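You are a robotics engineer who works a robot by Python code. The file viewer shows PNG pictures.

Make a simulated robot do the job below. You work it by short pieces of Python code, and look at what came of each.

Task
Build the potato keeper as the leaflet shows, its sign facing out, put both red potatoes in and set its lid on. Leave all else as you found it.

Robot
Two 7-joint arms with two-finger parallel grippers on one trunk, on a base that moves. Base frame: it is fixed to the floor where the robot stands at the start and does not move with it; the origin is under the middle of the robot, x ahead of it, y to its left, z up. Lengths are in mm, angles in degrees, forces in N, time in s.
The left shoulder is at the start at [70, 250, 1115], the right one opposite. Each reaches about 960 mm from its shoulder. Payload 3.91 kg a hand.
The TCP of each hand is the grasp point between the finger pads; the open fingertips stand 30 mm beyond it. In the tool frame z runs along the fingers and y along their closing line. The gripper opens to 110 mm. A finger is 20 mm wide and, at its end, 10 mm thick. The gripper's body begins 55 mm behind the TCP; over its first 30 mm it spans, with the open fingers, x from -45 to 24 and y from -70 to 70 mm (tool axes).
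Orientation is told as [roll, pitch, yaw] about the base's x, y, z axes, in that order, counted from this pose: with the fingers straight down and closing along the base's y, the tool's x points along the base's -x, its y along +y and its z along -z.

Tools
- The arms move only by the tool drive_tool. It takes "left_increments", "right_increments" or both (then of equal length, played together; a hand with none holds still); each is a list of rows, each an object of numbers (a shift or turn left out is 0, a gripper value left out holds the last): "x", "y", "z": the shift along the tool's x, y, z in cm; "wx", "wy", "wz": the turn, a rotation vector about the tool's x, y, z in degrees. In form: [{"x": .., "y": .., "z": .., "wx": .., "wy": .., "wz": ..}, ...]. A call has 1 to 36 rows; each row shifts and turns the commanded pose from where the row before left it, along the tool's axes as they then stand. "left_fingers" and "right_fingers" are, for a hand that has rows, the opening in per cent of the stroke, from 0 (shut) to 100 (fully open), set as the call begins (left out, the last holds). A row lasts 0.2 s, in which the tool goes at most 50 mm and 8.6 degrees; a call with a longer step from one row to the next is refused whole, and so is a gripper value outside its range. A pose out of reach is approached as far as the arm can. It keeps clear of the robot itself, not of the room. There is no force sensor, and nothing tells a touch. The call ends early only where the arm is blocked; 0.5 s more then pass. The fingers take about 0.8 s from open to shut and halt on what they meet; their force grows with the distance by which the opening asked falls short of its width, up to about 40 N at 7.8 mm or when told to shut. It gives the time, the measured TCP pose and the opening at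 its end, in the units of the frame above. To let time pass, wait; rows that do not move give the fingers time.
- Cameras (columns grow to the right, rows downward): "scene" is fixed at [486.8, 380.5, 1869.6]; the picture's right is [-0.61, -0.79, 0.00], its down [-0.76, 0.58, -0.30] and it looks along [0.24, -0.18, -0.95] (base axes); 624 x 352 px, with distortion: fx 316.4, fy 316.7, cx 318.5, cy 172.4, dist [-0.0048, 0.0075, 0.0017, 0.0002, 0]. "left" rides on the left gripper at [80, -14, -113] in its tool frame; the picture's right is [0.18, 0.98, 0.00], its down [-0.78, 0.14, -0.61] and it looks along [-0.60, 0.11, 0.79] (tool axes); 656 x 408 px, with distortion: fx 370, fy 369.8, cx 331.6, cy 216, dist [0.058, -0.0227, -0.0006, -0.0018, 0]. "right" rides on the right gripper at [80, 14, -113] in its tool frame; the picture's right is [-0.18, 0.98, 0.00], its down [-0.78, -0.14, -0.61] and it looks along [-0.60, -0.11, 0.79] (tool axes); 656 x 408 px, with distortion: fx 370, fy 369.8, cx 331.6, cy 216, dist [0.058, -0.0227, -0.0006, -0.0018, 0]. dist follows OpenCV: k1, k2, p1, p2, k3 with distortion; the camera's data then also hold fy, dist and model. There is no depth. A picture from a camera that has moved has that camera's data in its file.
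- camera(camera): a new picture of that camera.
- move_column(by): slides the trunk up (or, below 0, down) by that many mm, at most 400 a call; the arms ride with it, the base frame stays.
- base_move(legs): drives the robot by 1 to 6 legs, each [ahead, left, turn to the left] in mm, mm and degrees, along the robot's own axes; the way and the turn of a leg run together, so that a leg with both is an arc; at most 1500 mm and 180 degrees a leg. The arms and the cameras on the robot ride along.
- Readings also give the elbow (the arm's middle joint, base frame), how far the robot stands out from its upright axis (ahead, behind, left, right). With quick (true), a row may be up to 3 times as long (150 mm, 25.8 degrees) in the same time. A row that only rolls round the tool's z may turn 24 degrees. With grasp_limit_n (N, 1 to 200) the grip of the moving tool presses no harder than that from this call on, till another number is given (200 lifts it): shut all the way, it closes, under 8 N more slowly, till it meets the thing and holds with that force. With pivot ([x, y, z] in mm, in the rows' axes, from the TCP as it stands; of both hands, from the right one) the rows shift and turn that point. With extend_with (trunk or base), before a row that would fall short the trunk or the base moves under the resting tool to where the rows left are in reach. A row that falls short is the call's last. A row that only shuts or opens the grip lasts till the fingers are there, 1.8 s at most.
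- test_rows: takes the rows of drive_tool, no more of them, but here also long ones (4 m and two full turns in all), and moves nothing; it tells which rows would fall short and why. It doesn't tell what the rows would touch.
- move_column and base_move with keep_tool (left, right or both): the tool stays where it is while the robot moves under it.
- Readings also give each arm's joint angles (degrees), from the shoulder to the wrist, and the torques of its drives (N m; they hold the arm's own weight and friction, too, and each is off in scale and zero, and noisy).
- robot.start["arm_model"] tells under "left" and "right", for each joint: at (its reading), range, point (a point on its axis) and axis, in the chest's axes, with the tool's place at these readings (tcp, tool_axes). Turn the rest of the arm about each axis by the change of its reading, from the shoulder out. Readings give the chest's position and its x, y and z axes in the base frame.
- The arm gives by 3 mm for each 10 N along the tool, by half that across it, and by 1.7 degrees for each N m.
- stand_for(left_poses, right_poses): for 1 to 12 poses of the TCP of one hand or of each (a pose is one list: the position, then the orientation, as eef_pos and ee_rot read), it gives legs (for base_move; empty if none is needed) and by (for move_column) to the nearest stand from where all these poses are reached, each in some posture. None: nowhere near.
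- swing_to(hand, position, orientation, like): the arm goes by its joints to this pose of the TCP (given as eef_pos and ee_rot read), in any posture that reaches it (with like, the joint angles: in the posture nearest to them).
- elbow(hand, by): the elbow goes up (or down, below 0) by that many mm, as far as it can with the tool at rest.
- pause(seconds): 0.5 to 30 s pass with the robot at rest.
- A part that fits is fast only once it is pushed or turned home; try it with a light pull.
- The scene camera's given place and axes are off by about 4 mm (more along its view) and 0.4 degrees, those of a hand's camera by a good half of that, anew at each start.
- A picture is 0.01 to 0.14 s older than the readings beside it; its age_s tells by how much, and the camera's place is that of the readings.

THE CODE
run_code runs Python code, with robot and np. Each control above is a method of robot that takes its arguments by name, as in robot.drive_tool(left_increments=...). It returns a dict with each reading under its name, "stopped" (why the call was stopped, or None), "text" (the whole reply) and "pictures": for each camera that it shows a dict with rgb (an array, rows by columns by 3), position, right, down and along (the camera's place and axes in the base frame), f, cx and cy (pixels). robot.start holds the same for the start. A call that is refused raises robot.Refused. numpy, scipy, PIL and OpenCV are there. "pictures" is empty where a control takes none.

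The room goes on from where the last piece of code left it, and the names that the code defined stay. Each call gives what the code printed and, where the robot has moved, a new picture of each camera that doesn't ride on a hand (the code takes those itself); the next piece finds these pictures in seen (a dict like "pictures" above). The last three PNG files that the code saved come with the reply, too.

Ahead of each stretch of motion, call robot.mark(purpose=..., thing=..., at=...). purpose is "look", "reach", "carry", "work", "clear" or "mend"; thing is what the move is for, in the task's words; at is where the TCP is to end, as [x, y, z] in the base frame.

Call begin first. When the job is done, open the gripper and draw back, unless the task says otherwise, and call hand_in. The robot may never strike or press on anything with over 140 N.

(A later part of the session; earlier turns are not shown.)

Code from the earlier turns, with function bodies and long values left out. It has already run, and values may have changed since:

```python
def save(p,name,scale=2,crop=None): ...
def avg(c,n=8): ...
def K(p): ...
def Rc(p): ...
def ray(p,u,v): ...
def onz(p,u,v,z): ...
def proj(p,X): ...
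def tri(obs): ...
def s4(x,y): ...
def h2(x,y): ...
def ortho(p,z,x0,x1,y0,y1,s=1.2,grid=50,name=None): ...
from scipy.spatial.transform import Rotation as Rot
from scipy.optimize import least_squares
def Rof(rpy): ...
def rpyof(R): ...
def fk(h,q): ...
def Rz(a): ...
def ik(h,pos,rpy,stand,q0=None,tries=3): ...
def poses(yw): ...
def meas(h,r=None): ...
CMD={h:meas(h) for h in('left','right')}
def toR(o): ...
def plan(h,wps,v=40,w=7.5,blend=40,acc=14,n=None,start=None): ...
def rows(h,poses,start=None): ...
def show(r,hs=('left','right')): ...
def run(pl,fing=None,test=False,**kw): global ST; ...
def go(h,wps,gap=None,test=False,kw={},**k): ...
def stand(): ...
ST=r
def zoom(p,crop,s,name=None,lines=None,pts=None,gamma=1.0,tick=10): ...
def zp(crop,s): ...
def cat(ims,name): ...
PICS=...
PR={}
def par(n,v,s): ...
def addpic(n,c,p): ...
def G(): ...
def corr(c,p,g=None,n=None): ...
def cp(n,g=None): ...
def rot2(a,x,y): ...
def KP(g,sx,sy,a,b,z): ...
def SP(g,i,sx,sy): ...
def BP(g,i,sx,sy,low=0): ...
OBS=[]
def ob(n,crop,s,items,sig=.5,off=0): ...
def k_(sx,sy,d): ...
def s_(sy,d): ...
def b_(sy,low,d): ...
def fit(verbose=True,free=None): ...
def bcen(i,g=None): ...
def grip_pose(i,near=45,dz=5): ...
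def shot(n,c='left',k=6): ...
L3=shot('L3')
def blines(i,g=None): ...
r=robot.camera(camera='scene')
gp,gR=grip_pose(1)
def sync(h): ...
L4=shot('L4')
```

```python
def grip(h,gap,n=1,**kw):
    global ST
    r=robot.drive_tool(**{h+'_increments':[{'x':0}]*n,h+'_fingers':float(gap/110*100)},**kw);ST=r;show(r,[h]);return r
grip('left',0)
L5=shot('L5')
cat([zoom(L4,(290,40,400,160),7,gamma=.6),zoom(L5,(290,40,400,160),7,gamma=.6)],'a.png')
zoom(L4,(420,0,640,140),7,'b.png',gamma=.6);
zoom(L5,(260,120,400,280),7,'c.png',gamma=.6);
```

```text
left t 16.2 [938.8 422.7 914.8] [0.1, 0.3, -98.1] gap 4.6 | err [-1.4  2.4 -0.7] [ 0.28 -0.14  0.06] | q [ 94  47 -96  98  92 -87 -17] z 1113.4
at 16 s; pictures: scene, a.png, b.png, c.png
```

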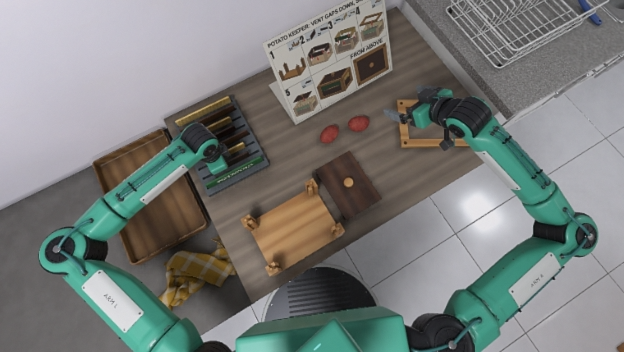

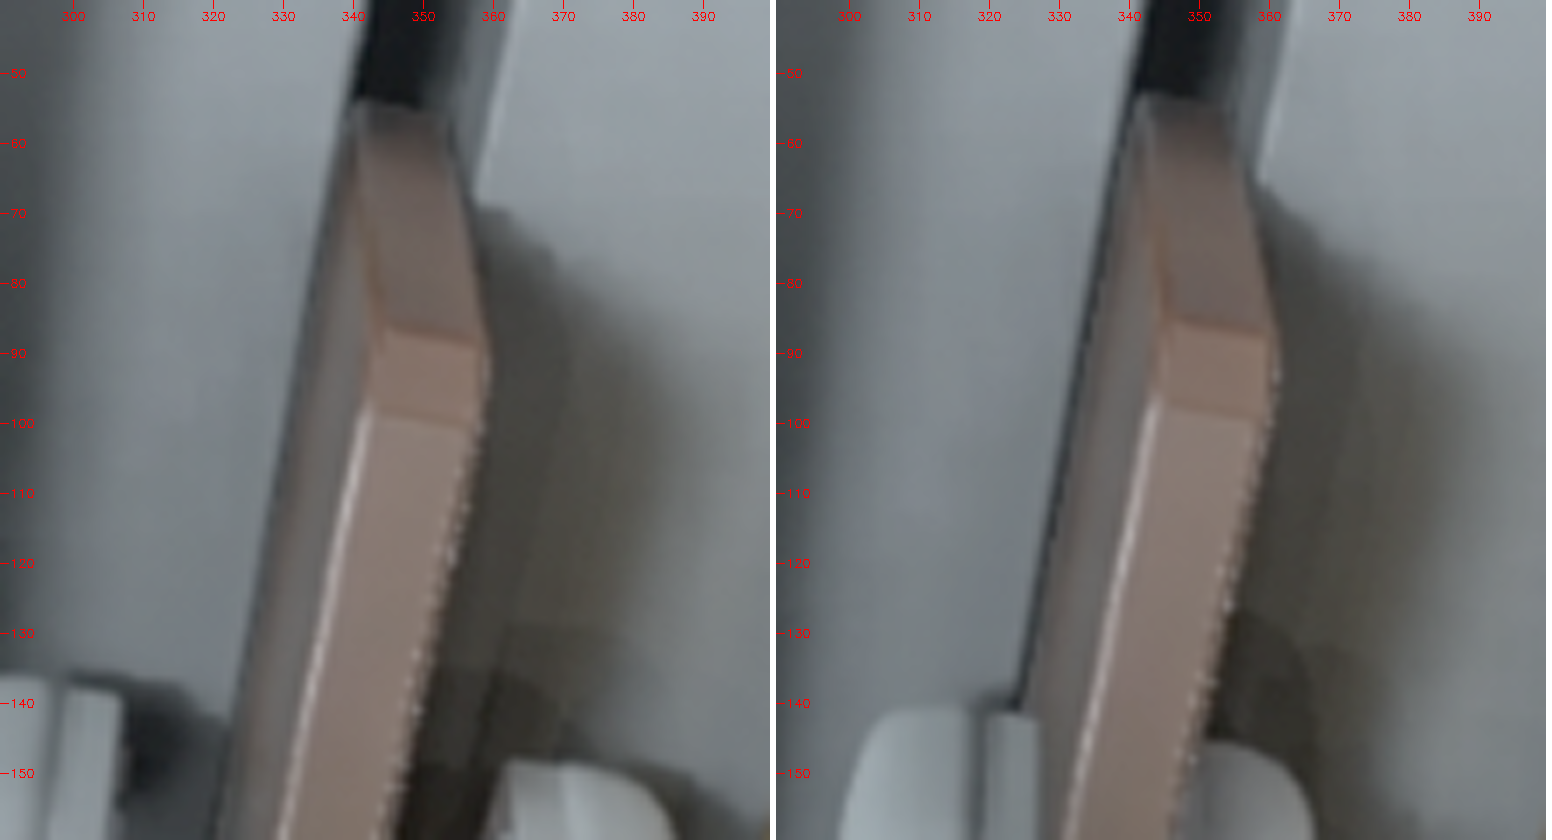

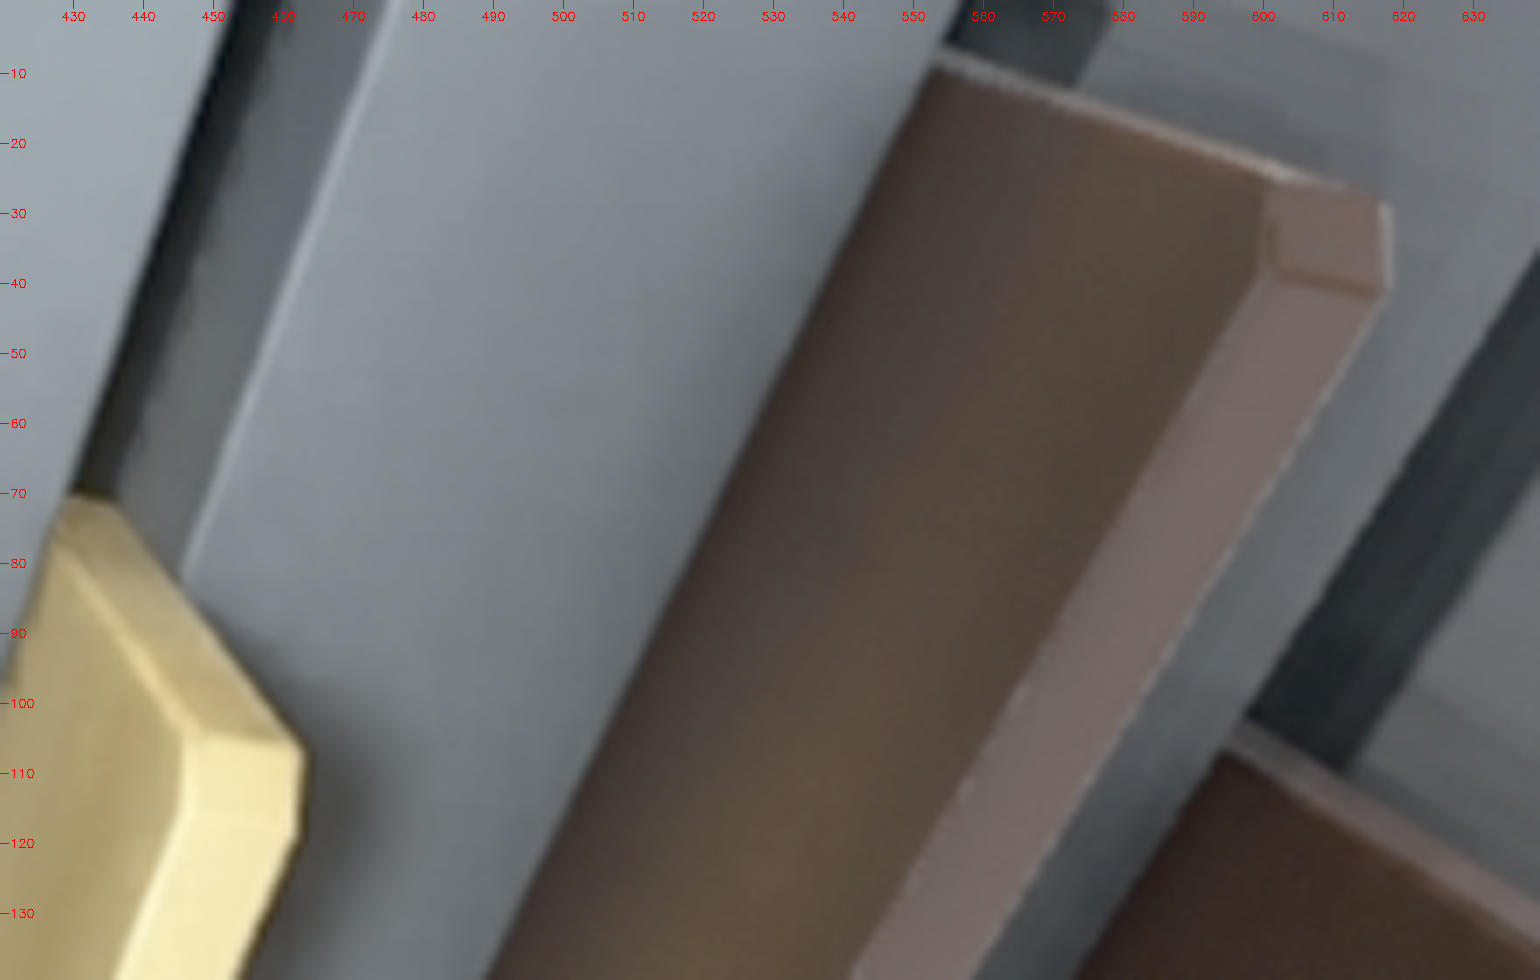

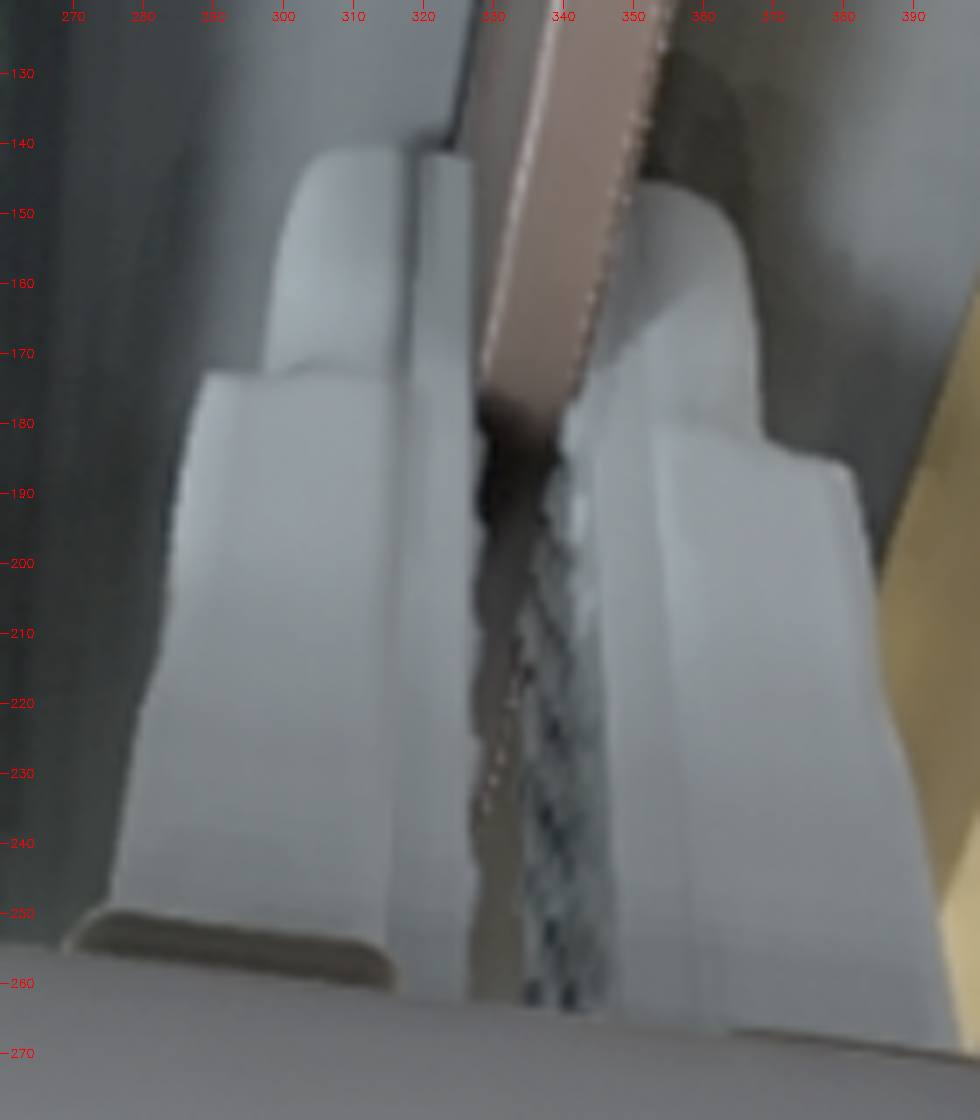

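```python
ob('L4',(290,40),7,b_(1,0,{1:[(361,412),(485,434)]})+b_(1,1,{1:[(372,326),(492,348)]}),.6)
ob('L4',(420,0),7,b_(1,0,{2:[(178,812),(301,832)],3:[(1262,270),(1388,295)]})+b_(1,1,{2:[(183,728),(307,750)],3:[(1264,180),(1394,203)]}),.6)
for k in PR:
    if k[0] in 'LR' and k[1].isdigit(): PR[k][2]=.9 if 'p' in k else .1
def addpic(n,c,p):
    PICS[n]=(c,p)
    if c!='scene':
        for j in range(3): par(f'{n}p{j}',0,.9);par(f'{n}r{j}',0,.1)
p,R=meas('left');MR={'left':Rc(L5)@R};MP={'left':R.T@(L5['position']-p)}
print(MR,MP)
g=G();R173=Rof([0,0,g['kw']+180])
robot.mark(purpose='carry',thing='short dark slat',at=[653,248,926])
p0=CMD['left'][0]
go('left',[(p0+[0,0,28],CMD['left'][1],18),(p0+[0,0,115],CMD['left'][1]),((735,275,1065),R173)],blend=28)
L6=shot('L6')
def kedges(g=None):
    E=[];ring=['00','P0','Po','do','di','Pi','PP','iP','id','od','oP','0P']
    for sx in(-1,1):
        for sy in(-1,1):
            for i,k in enumerate(ring):
                k2=ring[(i+1)%12]
                E.append(((KP,(sx,sy,*k,'T')),(KP,(sx,sy,*k2,'T'))))
                if k not in('do','di','id','od'): E.append(((KP,(sx,sy,*k,'T')),(KP,(sx,sy,*k,'F'))))
    for s in(-1,1):
        for z in 'FG':
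            E.append(((KP,(s,-1,'0','P',z)),(KP,(s,1,'0','P',z))));E.append(((KP,(-1,s,'P','0',z)),(KP,(1,s,'P','0',z))))
    return E
def ev(E,g=None):
    g=g or G();return [(a[0](g,*a[1]),b[0](g,*b[1])) for a,b in E]
zoom(cp('L6'),(0,0,656,300),2.4,'a.png',lines=ev(kedges()),tick=50);
```

```text
{'left': array([[ 0.17806049,  0.98401865, -0.00132499],
       [-0.77660567,  0.13970145, -0.61430216],
       [-0.60429968,  0.11041194,  0.78906977]])} {'left': array([  80.06951946,  -12.02035061, -114.10347595])}
left t 20.9 [ 738.   275.4 1065.2] [-0.1, -0.5, 172.9] gap 5.0 | err [3.  0.4 0.2] [0.16 0.48 0.05] | q [102  23 -83 104 104 -99 -74] z 1113.1
at 21 s; pictures: scene, a.png
```

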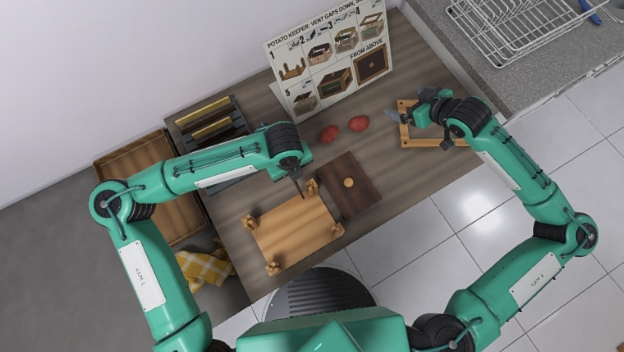

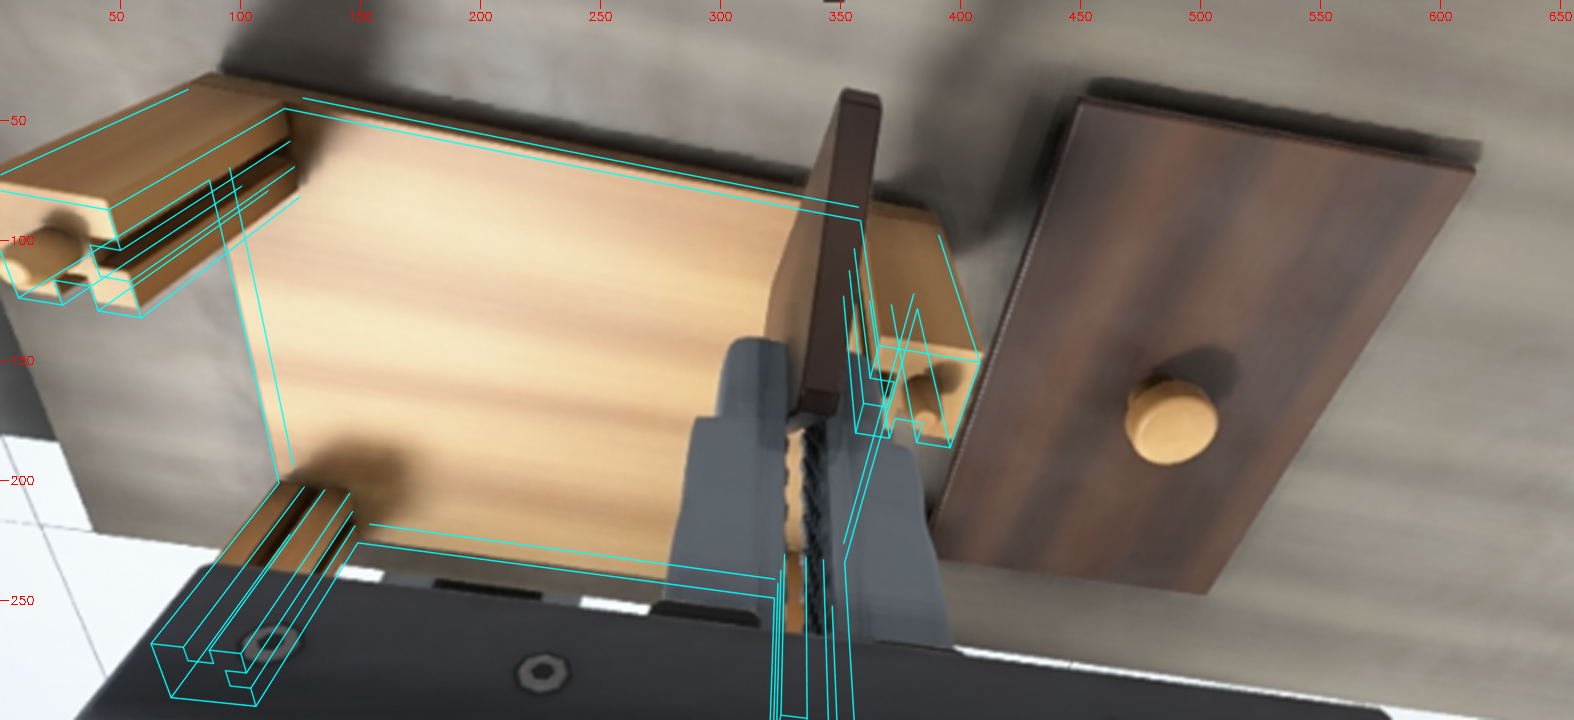

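```python
S6=avg('scene',8);R6=avg('right',4)
zoom(L6,(280,20,420,280),4.5,'a.png',gamma=.6);zoom(S6,(175,95,345,225),8,'b.png',gamma=.8);save(R6,'c.png',2)
print(ST['text'])
```

```text
t: 20.9
left_eef_pos: [738.0, 275.4, 1065.2]
left_ee_rot: [-0.1, -0.5, 172.9]
left_finger_gap: 5.0
left_joint angles: [102.3, 23.3, -83.0, 103.8, 104.2, -98.6, -74.3]
left_joint torques: [20.01, 0.83, 14.79, -0.71, 0.38, -0.1, 0.03]
left_elbow: [859.1, 623.7, 1195.5]
right_eef_pos: [688.0, -86.0, 1110.5]
right_ee_rot: [0.3, -48.1, -0.5]
right_finger_gap: 110.0
right_joint angles: [84.8, 64.4, -63.8, 108.0, 83.2, -64.1, 14.4]
right_joint torques: [17.66, 2.14, 9.2, -0.51, 0.12, 0.49, 0.09]
right_elbow: [202.9, -142.3, 1106.2]
left joints allow a turn about the tool's z of: [100.0, -280.0]
trunk travel left (down, up): [-550.0, 390.0]
robot x, y, heading: [289.6, 508.1, -30.4]
stands out: [706.0, 290.0, 455.0, 685.0]
chest position: [288.1, 506.0, 1113.1]
chest axes: [[0.8626, -0.5059, -0.0039], [0.5059, 0.8626, 0.0011], [0.0028, -0.003, 1.0]]
at 21 s; pictures: a.png, b.png, c.png
```

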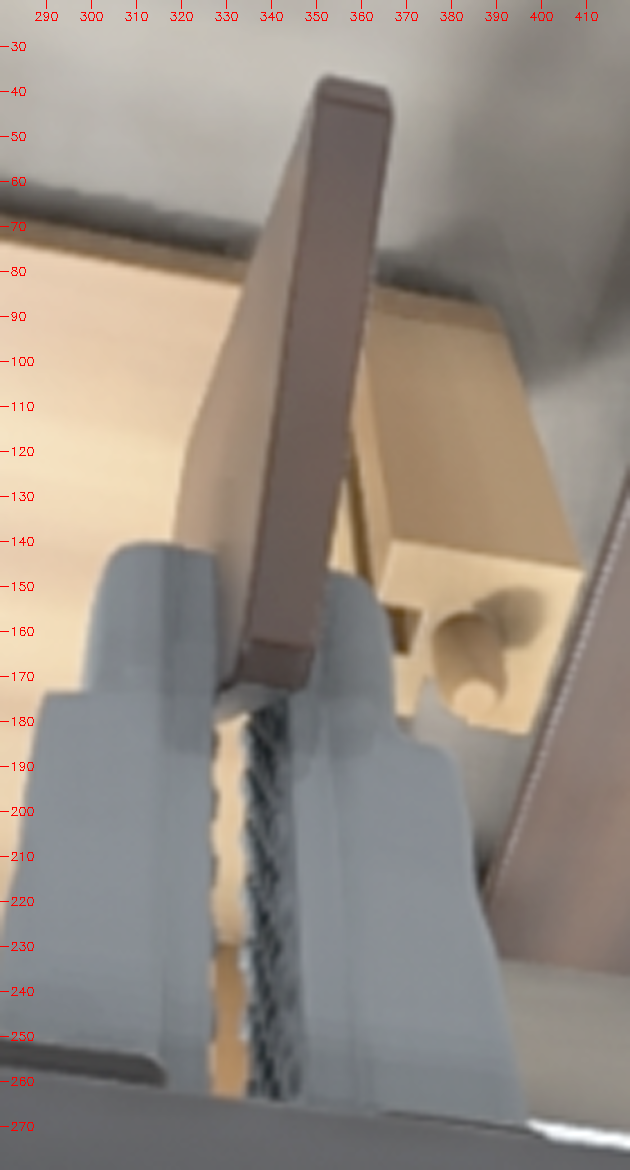

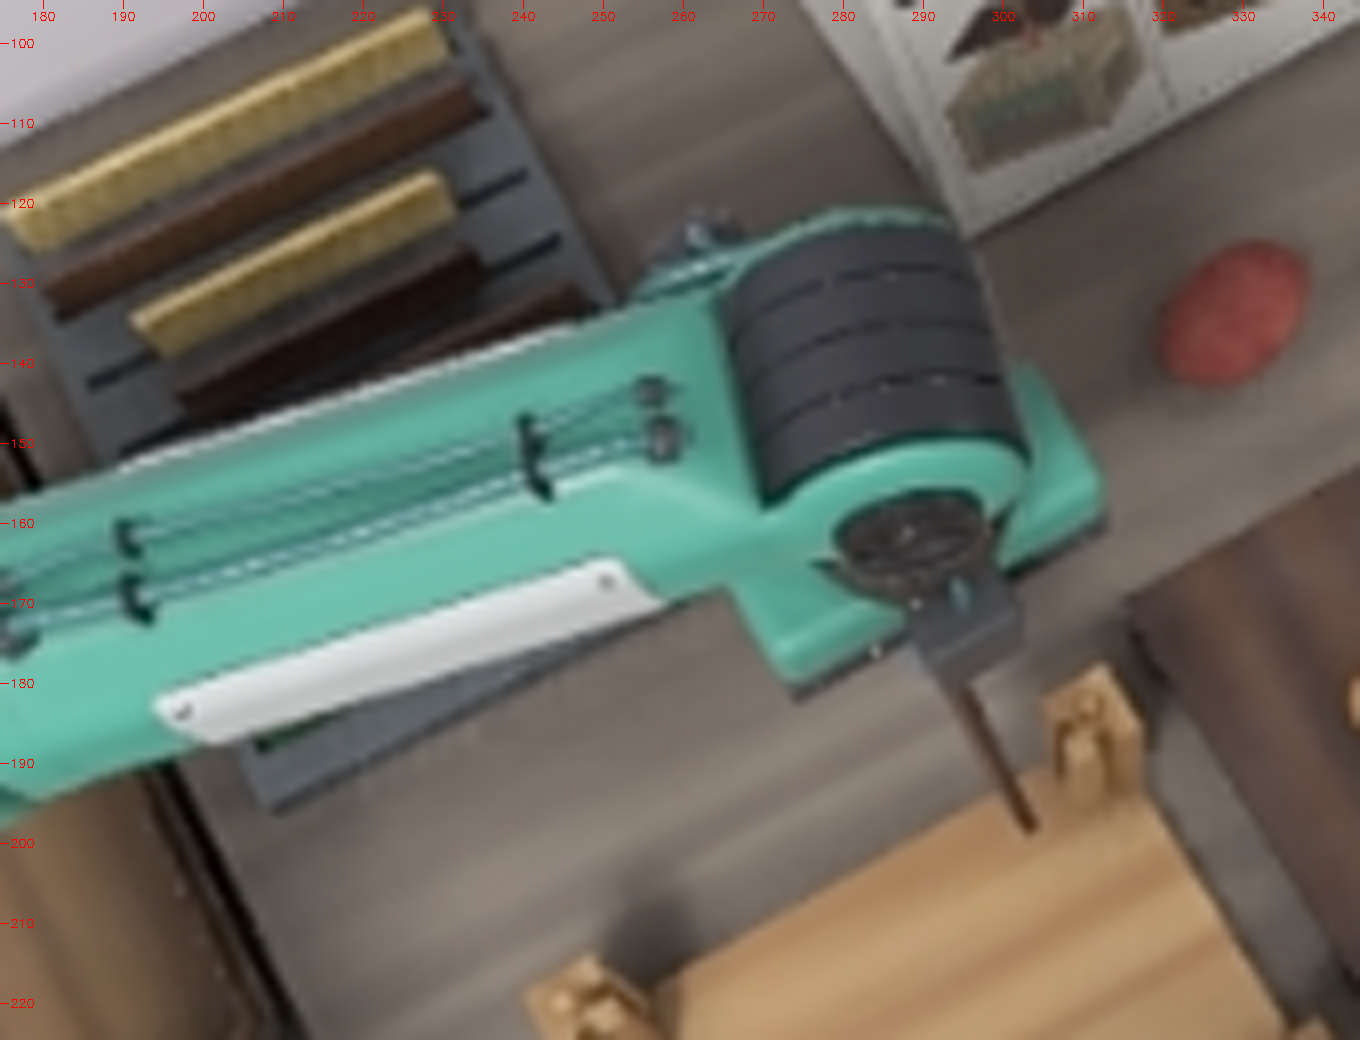

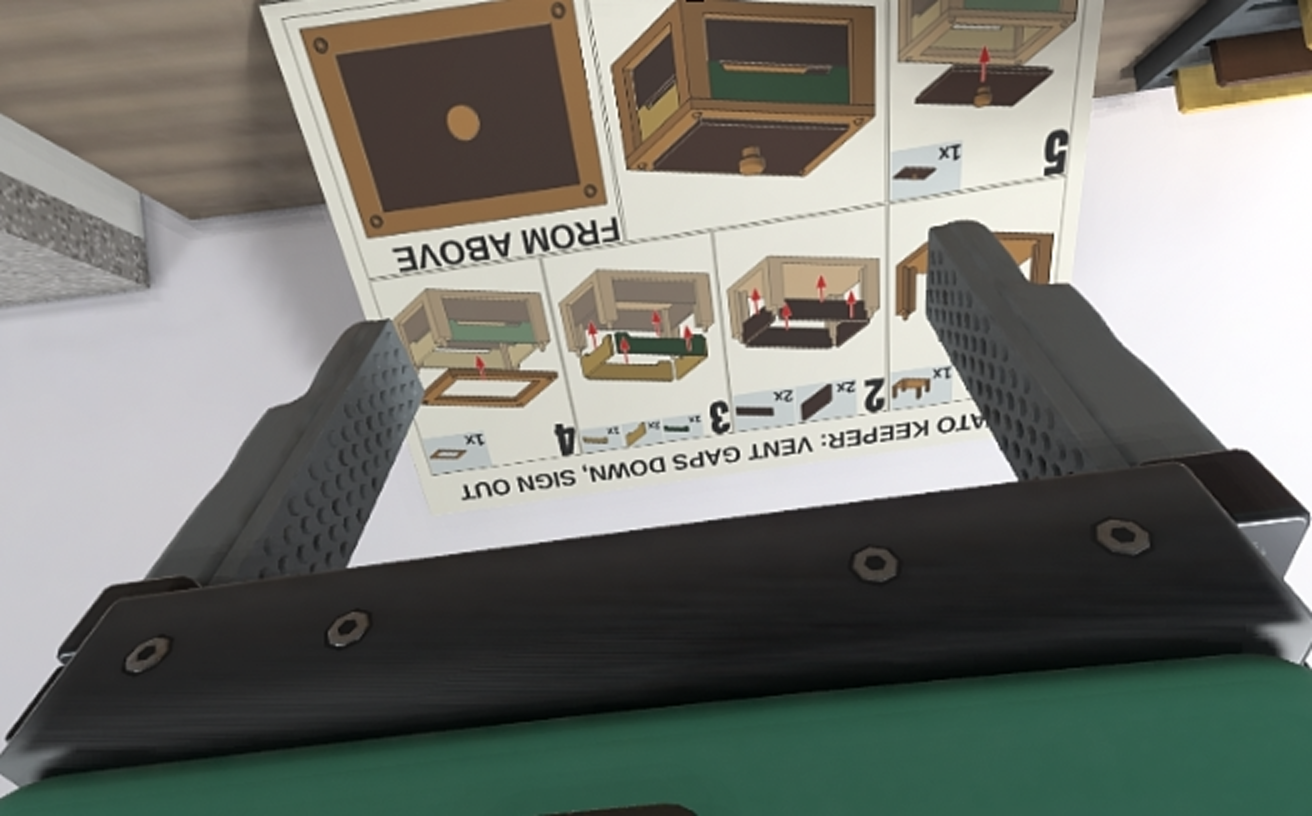

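```python
MP['left']=np.array([80.,-14,-113])
def toolcam(h,p,g=None):
    q=dict(p);q['position']=MP[h];q['right'],q['down'],q['along']=MR[h];return corr(h,q,g)
def handpose(n,g=None):
    g=g or G();h,p=PICS[n];c=cp(n,g);t=toolcam(h,p,g)
    R=Rc(c).T@Rc(t);return c['position']-R@t['position'],R
T6=toolcam('left',L6)
def held(x,L,u,w,y,Hh=45):
    # x=(cx,cz,pitch): middle of the top edge; u along the slat, w down from its top
    c,s=np.cos(np.radians(x[2])),np.sin(np.radians(x[2]))
    return np.array([x[0]+c*u+s*w,y,x[1]-s*u+c*w])
f=zp((280,20),4.5);fs=zp((175,95),8);hp,hR=handpose('L6');cS=corr('scene',S6)
def res(x):
    out=[]
    for (u,w,y),xy in [((69,42,-3),(315,95)),((69,42,3),(393,110)),((69,3,-3),(243,638)),((69,3,3),(314,648)),((66,0,-3),(236,682)),((66,0,3),(305,690))]:
        out+=list(proj(T6,held(x,69,u,w,y))[0]-f(*xy))
    e=min([proj(cS,hp+hR@held(x,69,-69,w,0))[0]-fs(1030,832) for w in (3,42)],key=np.linalg.norm)
    return np.r_[out,e]
for a in (-30,0,30):
    r=least_squares(res,[-40,20,a]);print(r.x.round(1),r.fun.round(1))
    print([held(r.x,69,u,w,0).round() for u,w in[(69,0),(69,45),(-69,0),(-69,45)]])
```

```text
[-19.9  46.2  53.7] [-0.3 -0.2  0.4  0.1 -1.1 -0.4  1.   0.1 -1.7 -0.3  0.4  0.6  0.2  0.1]
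[array([21.,  0., -9.]), array([57.,  0., 17.]), array([-61.,   0., 102.]), array([-25.,   0., 128.])]
[-19.9  46.2  53.7] [-0.3 -0.2  0.4  0.1 -1.1 -0.4  1.   0.1 -1.7 -0.3  0.4  0.6  0.2  0.1]
[array([21.,  0., -9.]), array([57.,  0., 17.]), array([-61.,   0., 102.]), array([-25.,   0., 128.])]
[-19.9  46.2  53.7] [-0.3 -0.2  0.4  0.1 -1.1 -0.4  1.   0.1 -1.7 -0.3  0.4  0.6  0.2  0.1]
[array([21.,  0., -9.]), array([57.,  0., 17.]), array([-61.,   0., 102.]), array([-25.,   0., 128.])]
at 21 s; pictures: none, as the robot has not moved
```

```python
r=robot.pause(seconds=1.0);ST=r;show(r)
L7=avg('left',6)
cat([zoom(L6,(300,20,400,200),5,gamma=.6),zoom(L7,(300,20,400,200),5,gamma=.6)],'a.png')
d=np.abs(L7['rgb'].astype(int)-L6['rgb']).max(2);print(d[20:200,300:400].max(),L7['position']-L6['position'])
```

```text
left t 21.9 [ 737.9  275.4 1065.2] [-0.1, -0.5, 172.9] gap 5.0 | err [2.9 0.4 0.2] [0.16 0.48 0.05] | q [102  23 -83 104 104 -99 -74] z 1113.1
right t 21.9 [ 688.   -86.  1110.4] [0.3, -48.1, -0.5] gap 110.0 | err [-2.  -1.   0.4] [ 0.2  -0.1  -0.28] | q [ 85  64 -64 108  83 -64  14] z 1113.1
41 [-0.2 -0.1  0. ]
at 22 s; pictures: scene, a.png
```

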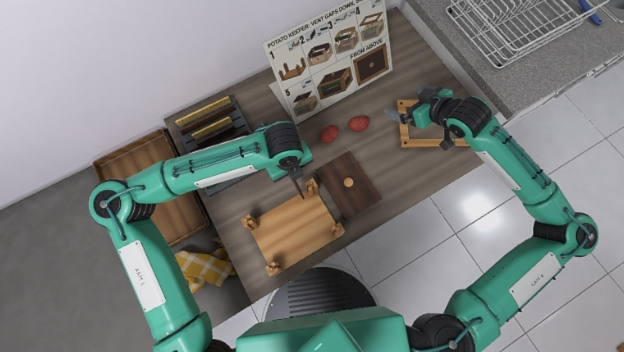

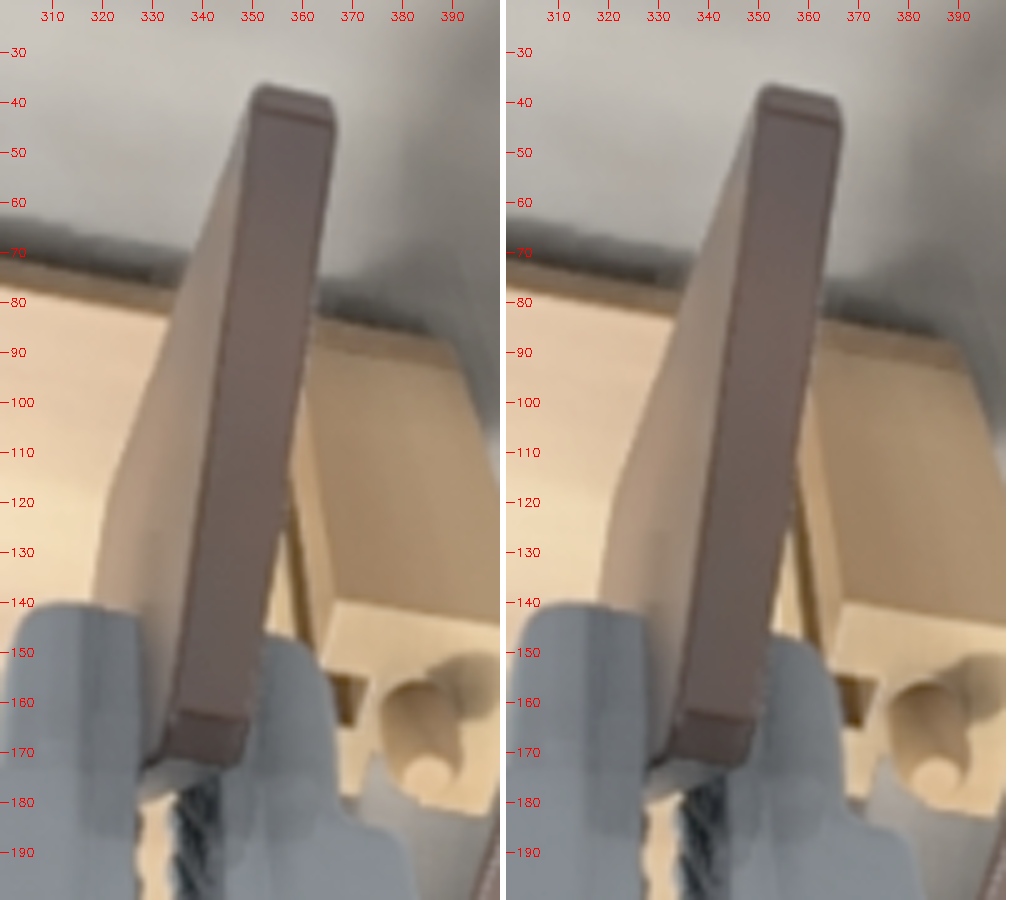

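```python
def Ry(a): return Rot.from_euler('y',a,degrees=True).as_matrix()
def res(x):
    out=[]
    for (u,w,y),xy in [((69,42,-3),(315,95)),((69,42,3),(393,110)),((69,3,-3),(243,638)),((69,3,3),(314,648)),((66,0,-3),(236,682)),((66,0,3),(305,690))]:
        out+=list(proj(T6,held(x,69,u,w,y))[0]-f(*xy))
    out+=list(.5*(proj(T6,held(x,69,-66,45,-3))[0]-[321.5,116]))
    return np.r_[out,proj(cS,hp+hR@held(x,69,-69,3,0))[0]-fs(1030,832)]
f=zp((280,20),4.5)
r=least_squares(res,[-20,46,54]);HX=r.x;print(r.x.round(1),r.fun.round(1),held(HX,69,-66,45,0))
R97=Rof([0,0,-97.15]);Rt=R97@Ry(-30)
A0=np.array([815,380,980.])
print('corner',A0+Rt@held(HX,69,-66,45,0))
robot.mark(purpose='mend',thing='short dark slat',at=[817,395,925])
sync('left')
go('left',[((790,330,1045),Rof([0,0,-145])@Ry(-15)),(A0,Rt)],v=32,w=6)
L8=shot('L8');
cat([zoom(L7,(300,20,400,200),5,gamma=.6),zoom(L8,(300,20,400,200),5,gamma=.6)],'a.png');save(L8,'b.png')
```

```text
[-18.9  48.4  55.4] [-0.3 -0.4  0.5 -0.2 -1.4 -0.2  0.5  0.3 -2.  -0.4 -0.1  0.4 -0.7  0.3
 -0.2 -0.4] [-19.39580222   0.         128.23952894]
corner [804.92846846 299.71221332 878.63921128]
left t 26.1 [815.3 381.8 978.9] [0.3, -29.7, -97.4] gap 5.0 | err [ 0.3  1.8 -1.1] [ 0.26 -0.3  -0.1 ] | q [ 90  56 -85 122  93 -65  -2] z 1116.5
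at 26 s; pictures: scene, a.png, b.png
```

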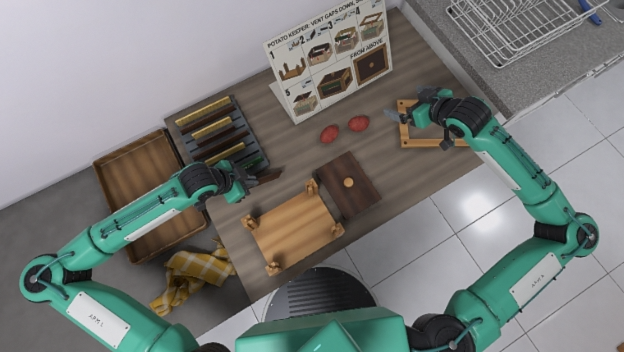

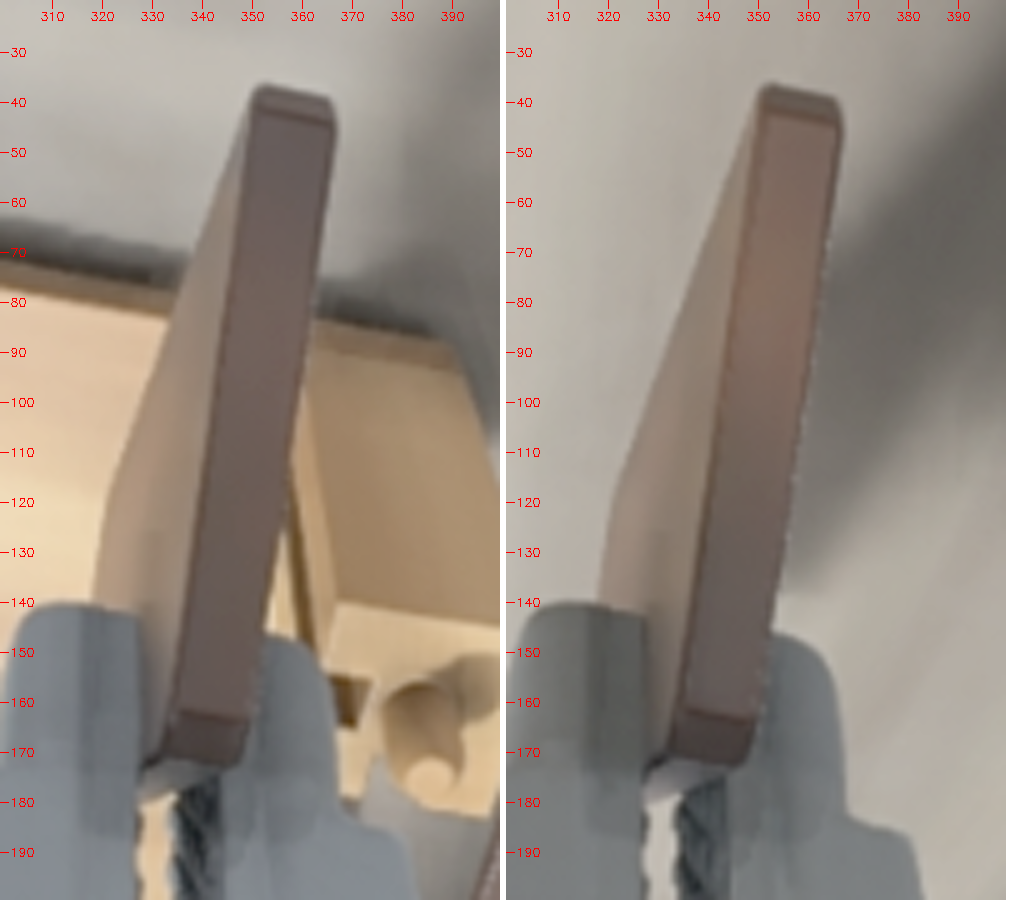

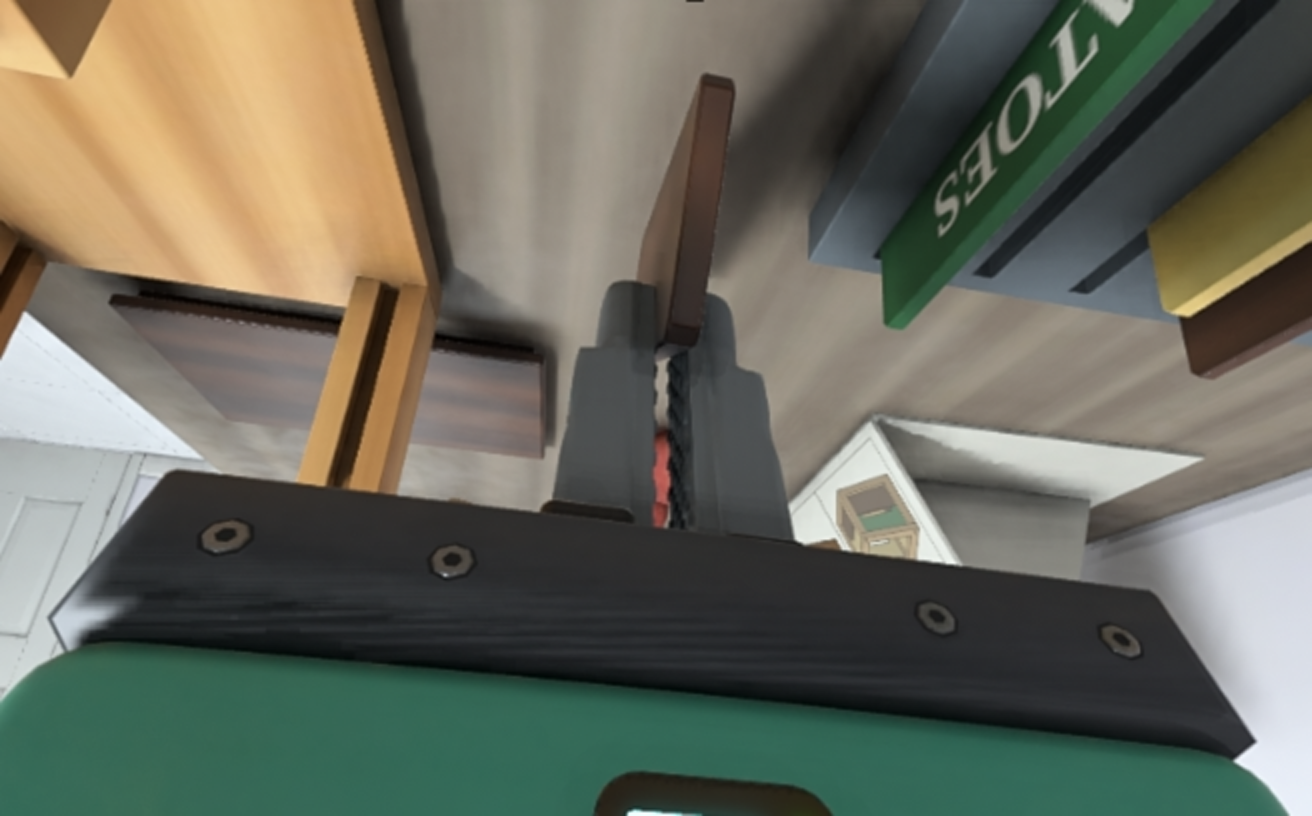

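```python
sx=R97[:,0]
go('left',[(A0+[0,0,-15],Rt,14),(A0+sx*22+[0,0,-56],Rt,9)],blend=4,kw=dict(grasp_limit_n=12))
L9=avg('left',4);S9=avg('scene',4)
cat([zoom(L9,(270,0,420,280),3.5,gamma=.6),zoom(S9,(210,140,320,220),9,gamma=.7)],'a.png');print(ST['left_joint torques'])
```

```text
left t 28.5 [818.7 403.2 925. ] [0.4, -29.8, -97.5] gap 5.3 | err [1.  1.4 1. ] [ 0.15 -0.37 -0.15] | q [ 84  60 -88 123  88 -59  -4] z 1118.6
[15.53, 1.01, 15.14, 1.77, 0.52, 0.67, 0.14]
at 29 s; pictures: scene, a.png
```

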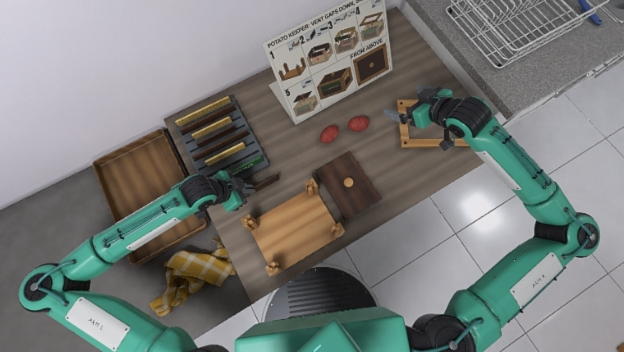

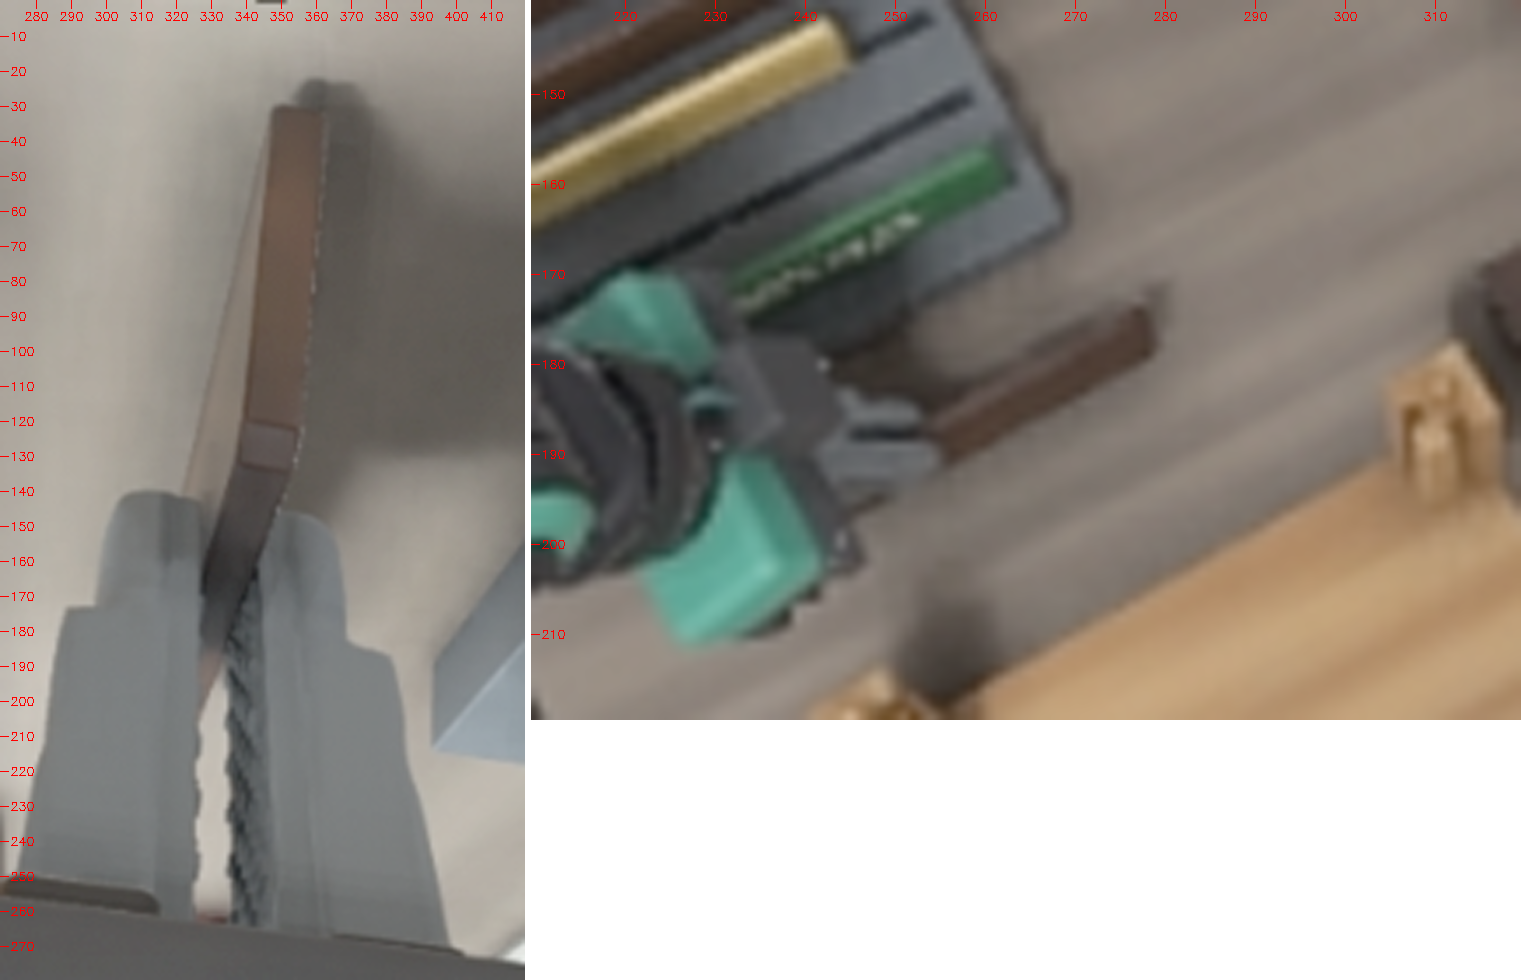

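```python
addpic('L9','left',L9);hp,hR=handpose('L9');f=zp((270,0),3.5);fs=zp((210,140),9)
def res(x):
    out=[]
    for (u,w,y),xy in [((69,42,-3),(272,105)),((69,42,3),(326,114)),((69,3,-3),(244,421)),((69,3,3),(303,430)),((66,0,-3),(239,462)),((66,0,3),(297,473))]:
        out+=list(proj(T6,held(x,69,u,w,y))[0]-f(*xy))
    return np.r_[out,proj(cS,hp+hR@held(x,69,-68,1,0))[0]-fs(1143-531,307)]
r=least_squares(res,[-20,30,30]);HX=r.x;print(r.x.round(1),r.fun.round(1))
for u,w in[(69,45),(-69,45),(0,0)]: print((hp+hR@held(HX,69,u,w,0)).round(1))
print(held(HX,69,0,0,0))
```

```text
[-26.3  31.   29.9] [-0.3 -0.2  0.6  0.4 -0.5 -0.9  0.7 -0.4 -1.4  0.6 -0.1  0.4 -0.1  0.8]
[821.8 434.4 866.3]
[804.5 297.5 866. ]
[812.9 365.9 911.2]
[-26.26986086   0.          30.96958439]
at 29 s; pictures: none, as the robot has not moved
```

```python
grip('left',15)
top=hp+hR@held(HX,69,0,0,0)
sync('left');p0,R0_=CMD['left'];yaw=ST['left_ee_rot'][2]
Rv=Rof([0,0,yaw])
go('left',[(top+[0,0,2.5],Rv)],v=25,w=5.5)
L10=shot('L10');S10=avg('scene',4)
cat([zoom(L10,(270,0,420,280),3.5,gamma=.6),zoom(S10,(210,140,320,220),9,gamma=.7)],'a.png');save(L10,'b.png')
```

```text
left t 29.1 [819.  402.9 925.4] [0.3, -29.7, -97.4] gap 15.3 | err [1.3 1.1 1.4] [ 0.26 -0.3  -0.1 ] | q [ 84  60 -88 123  88 -60  -4] z 1118.6
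left t 31.0 [813.1 367.  913.5] [0.3, -0.2, -97.3] gap 15.3 | err [ 0.2  1.1 -0.2] [-0.24 -0.27  0.1 ] | q [ 91  40 -94 112  89 -87   5] z 1118.6
at 31 s; pictures: scene, a.png, b.png
```

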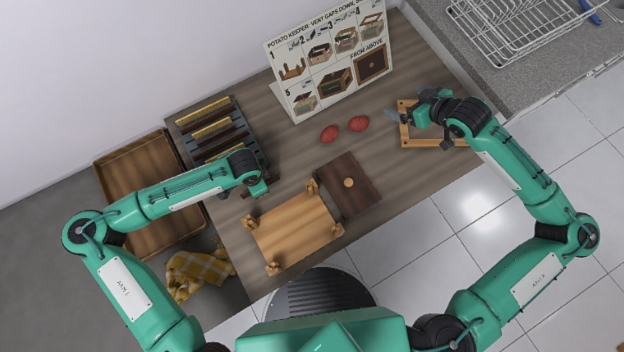

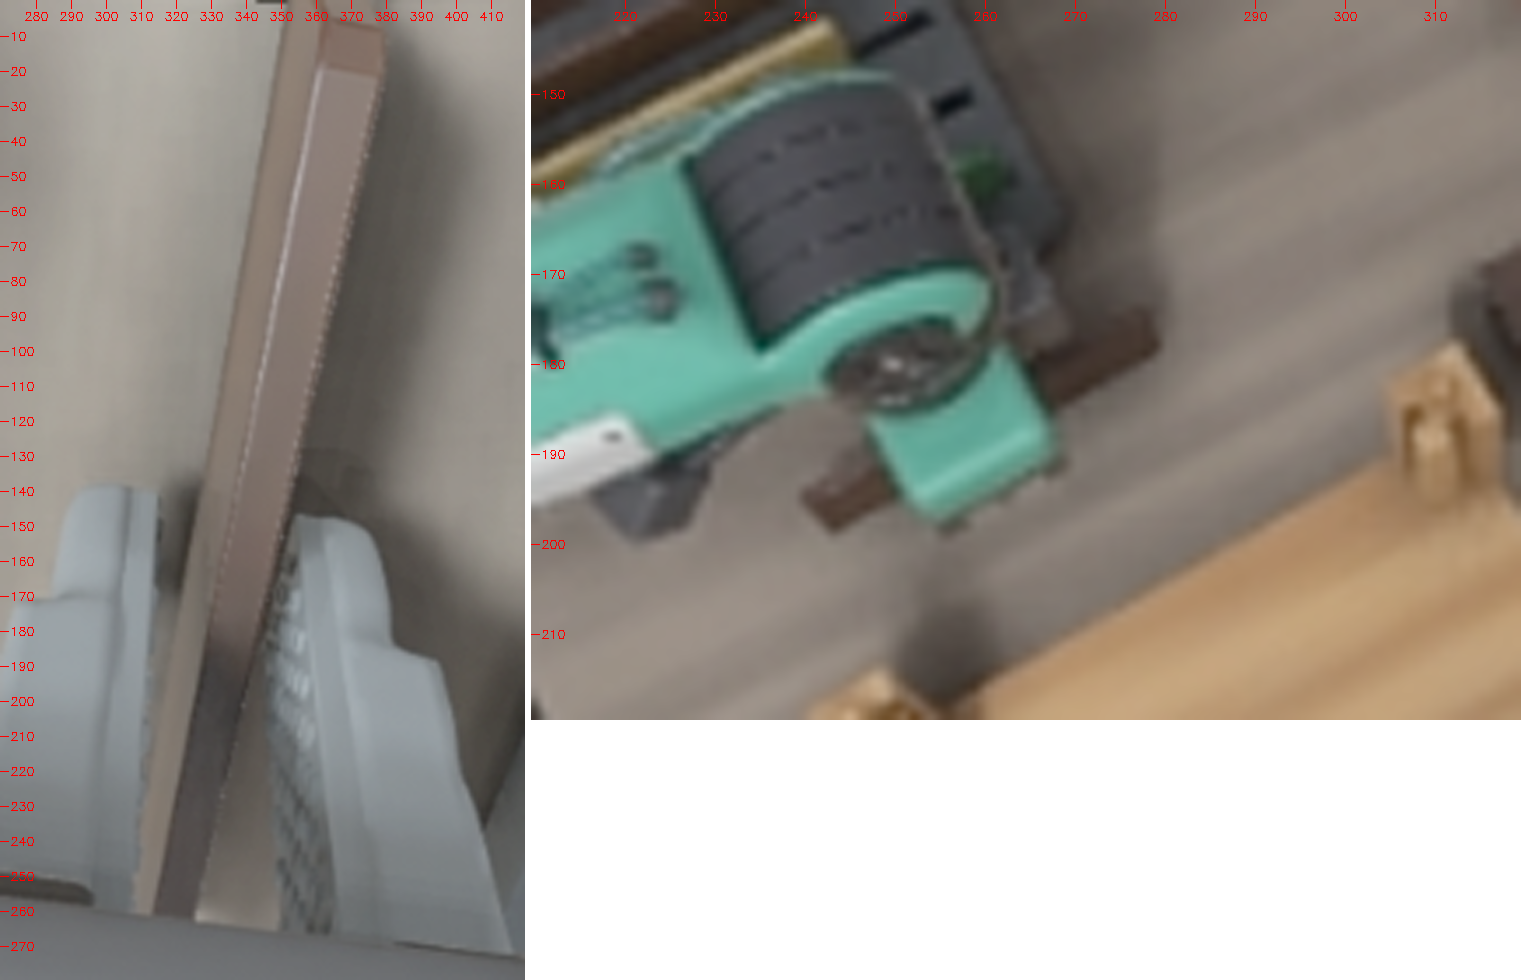

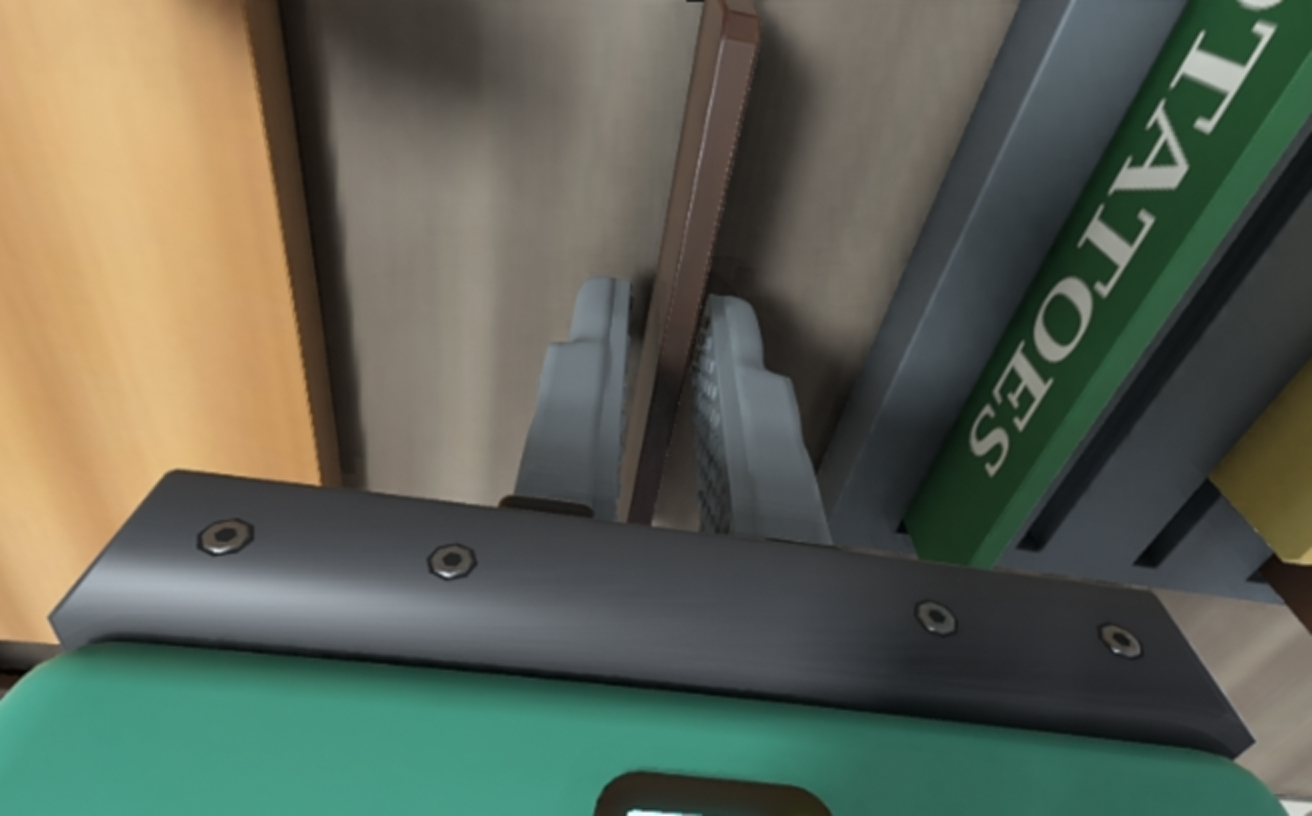

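```python
grip('left',0,grasp_limit_n=200)
L11=shot('L11')
zoom(L11,(300,0,400,140),7,'a.png',gamma=.6);
cat([zoom(L6,(0,20,135,140),7,gamma=.8),zoom(L6,(350,75,415,190),8,gamma=.8)],'b.png')
cat([zoom(L8,(0,100,230,180),4.5,gamma=.8),zoom(L8,(0,0,70,50),6,gamma=.8)],'c.png')
```

```text
left t 31.5 [812.2 366.2 914.1] [0.2, -0.1, -97.3] gap 4.6 | err [-0.7  0.3  0.4] [-0.12 -0.19  0.1 ] | q [ 91  40 -94 112  90 -87   5] z 1117.5
at 32 s; pictures: scene, a.png, b.png, c.png
```

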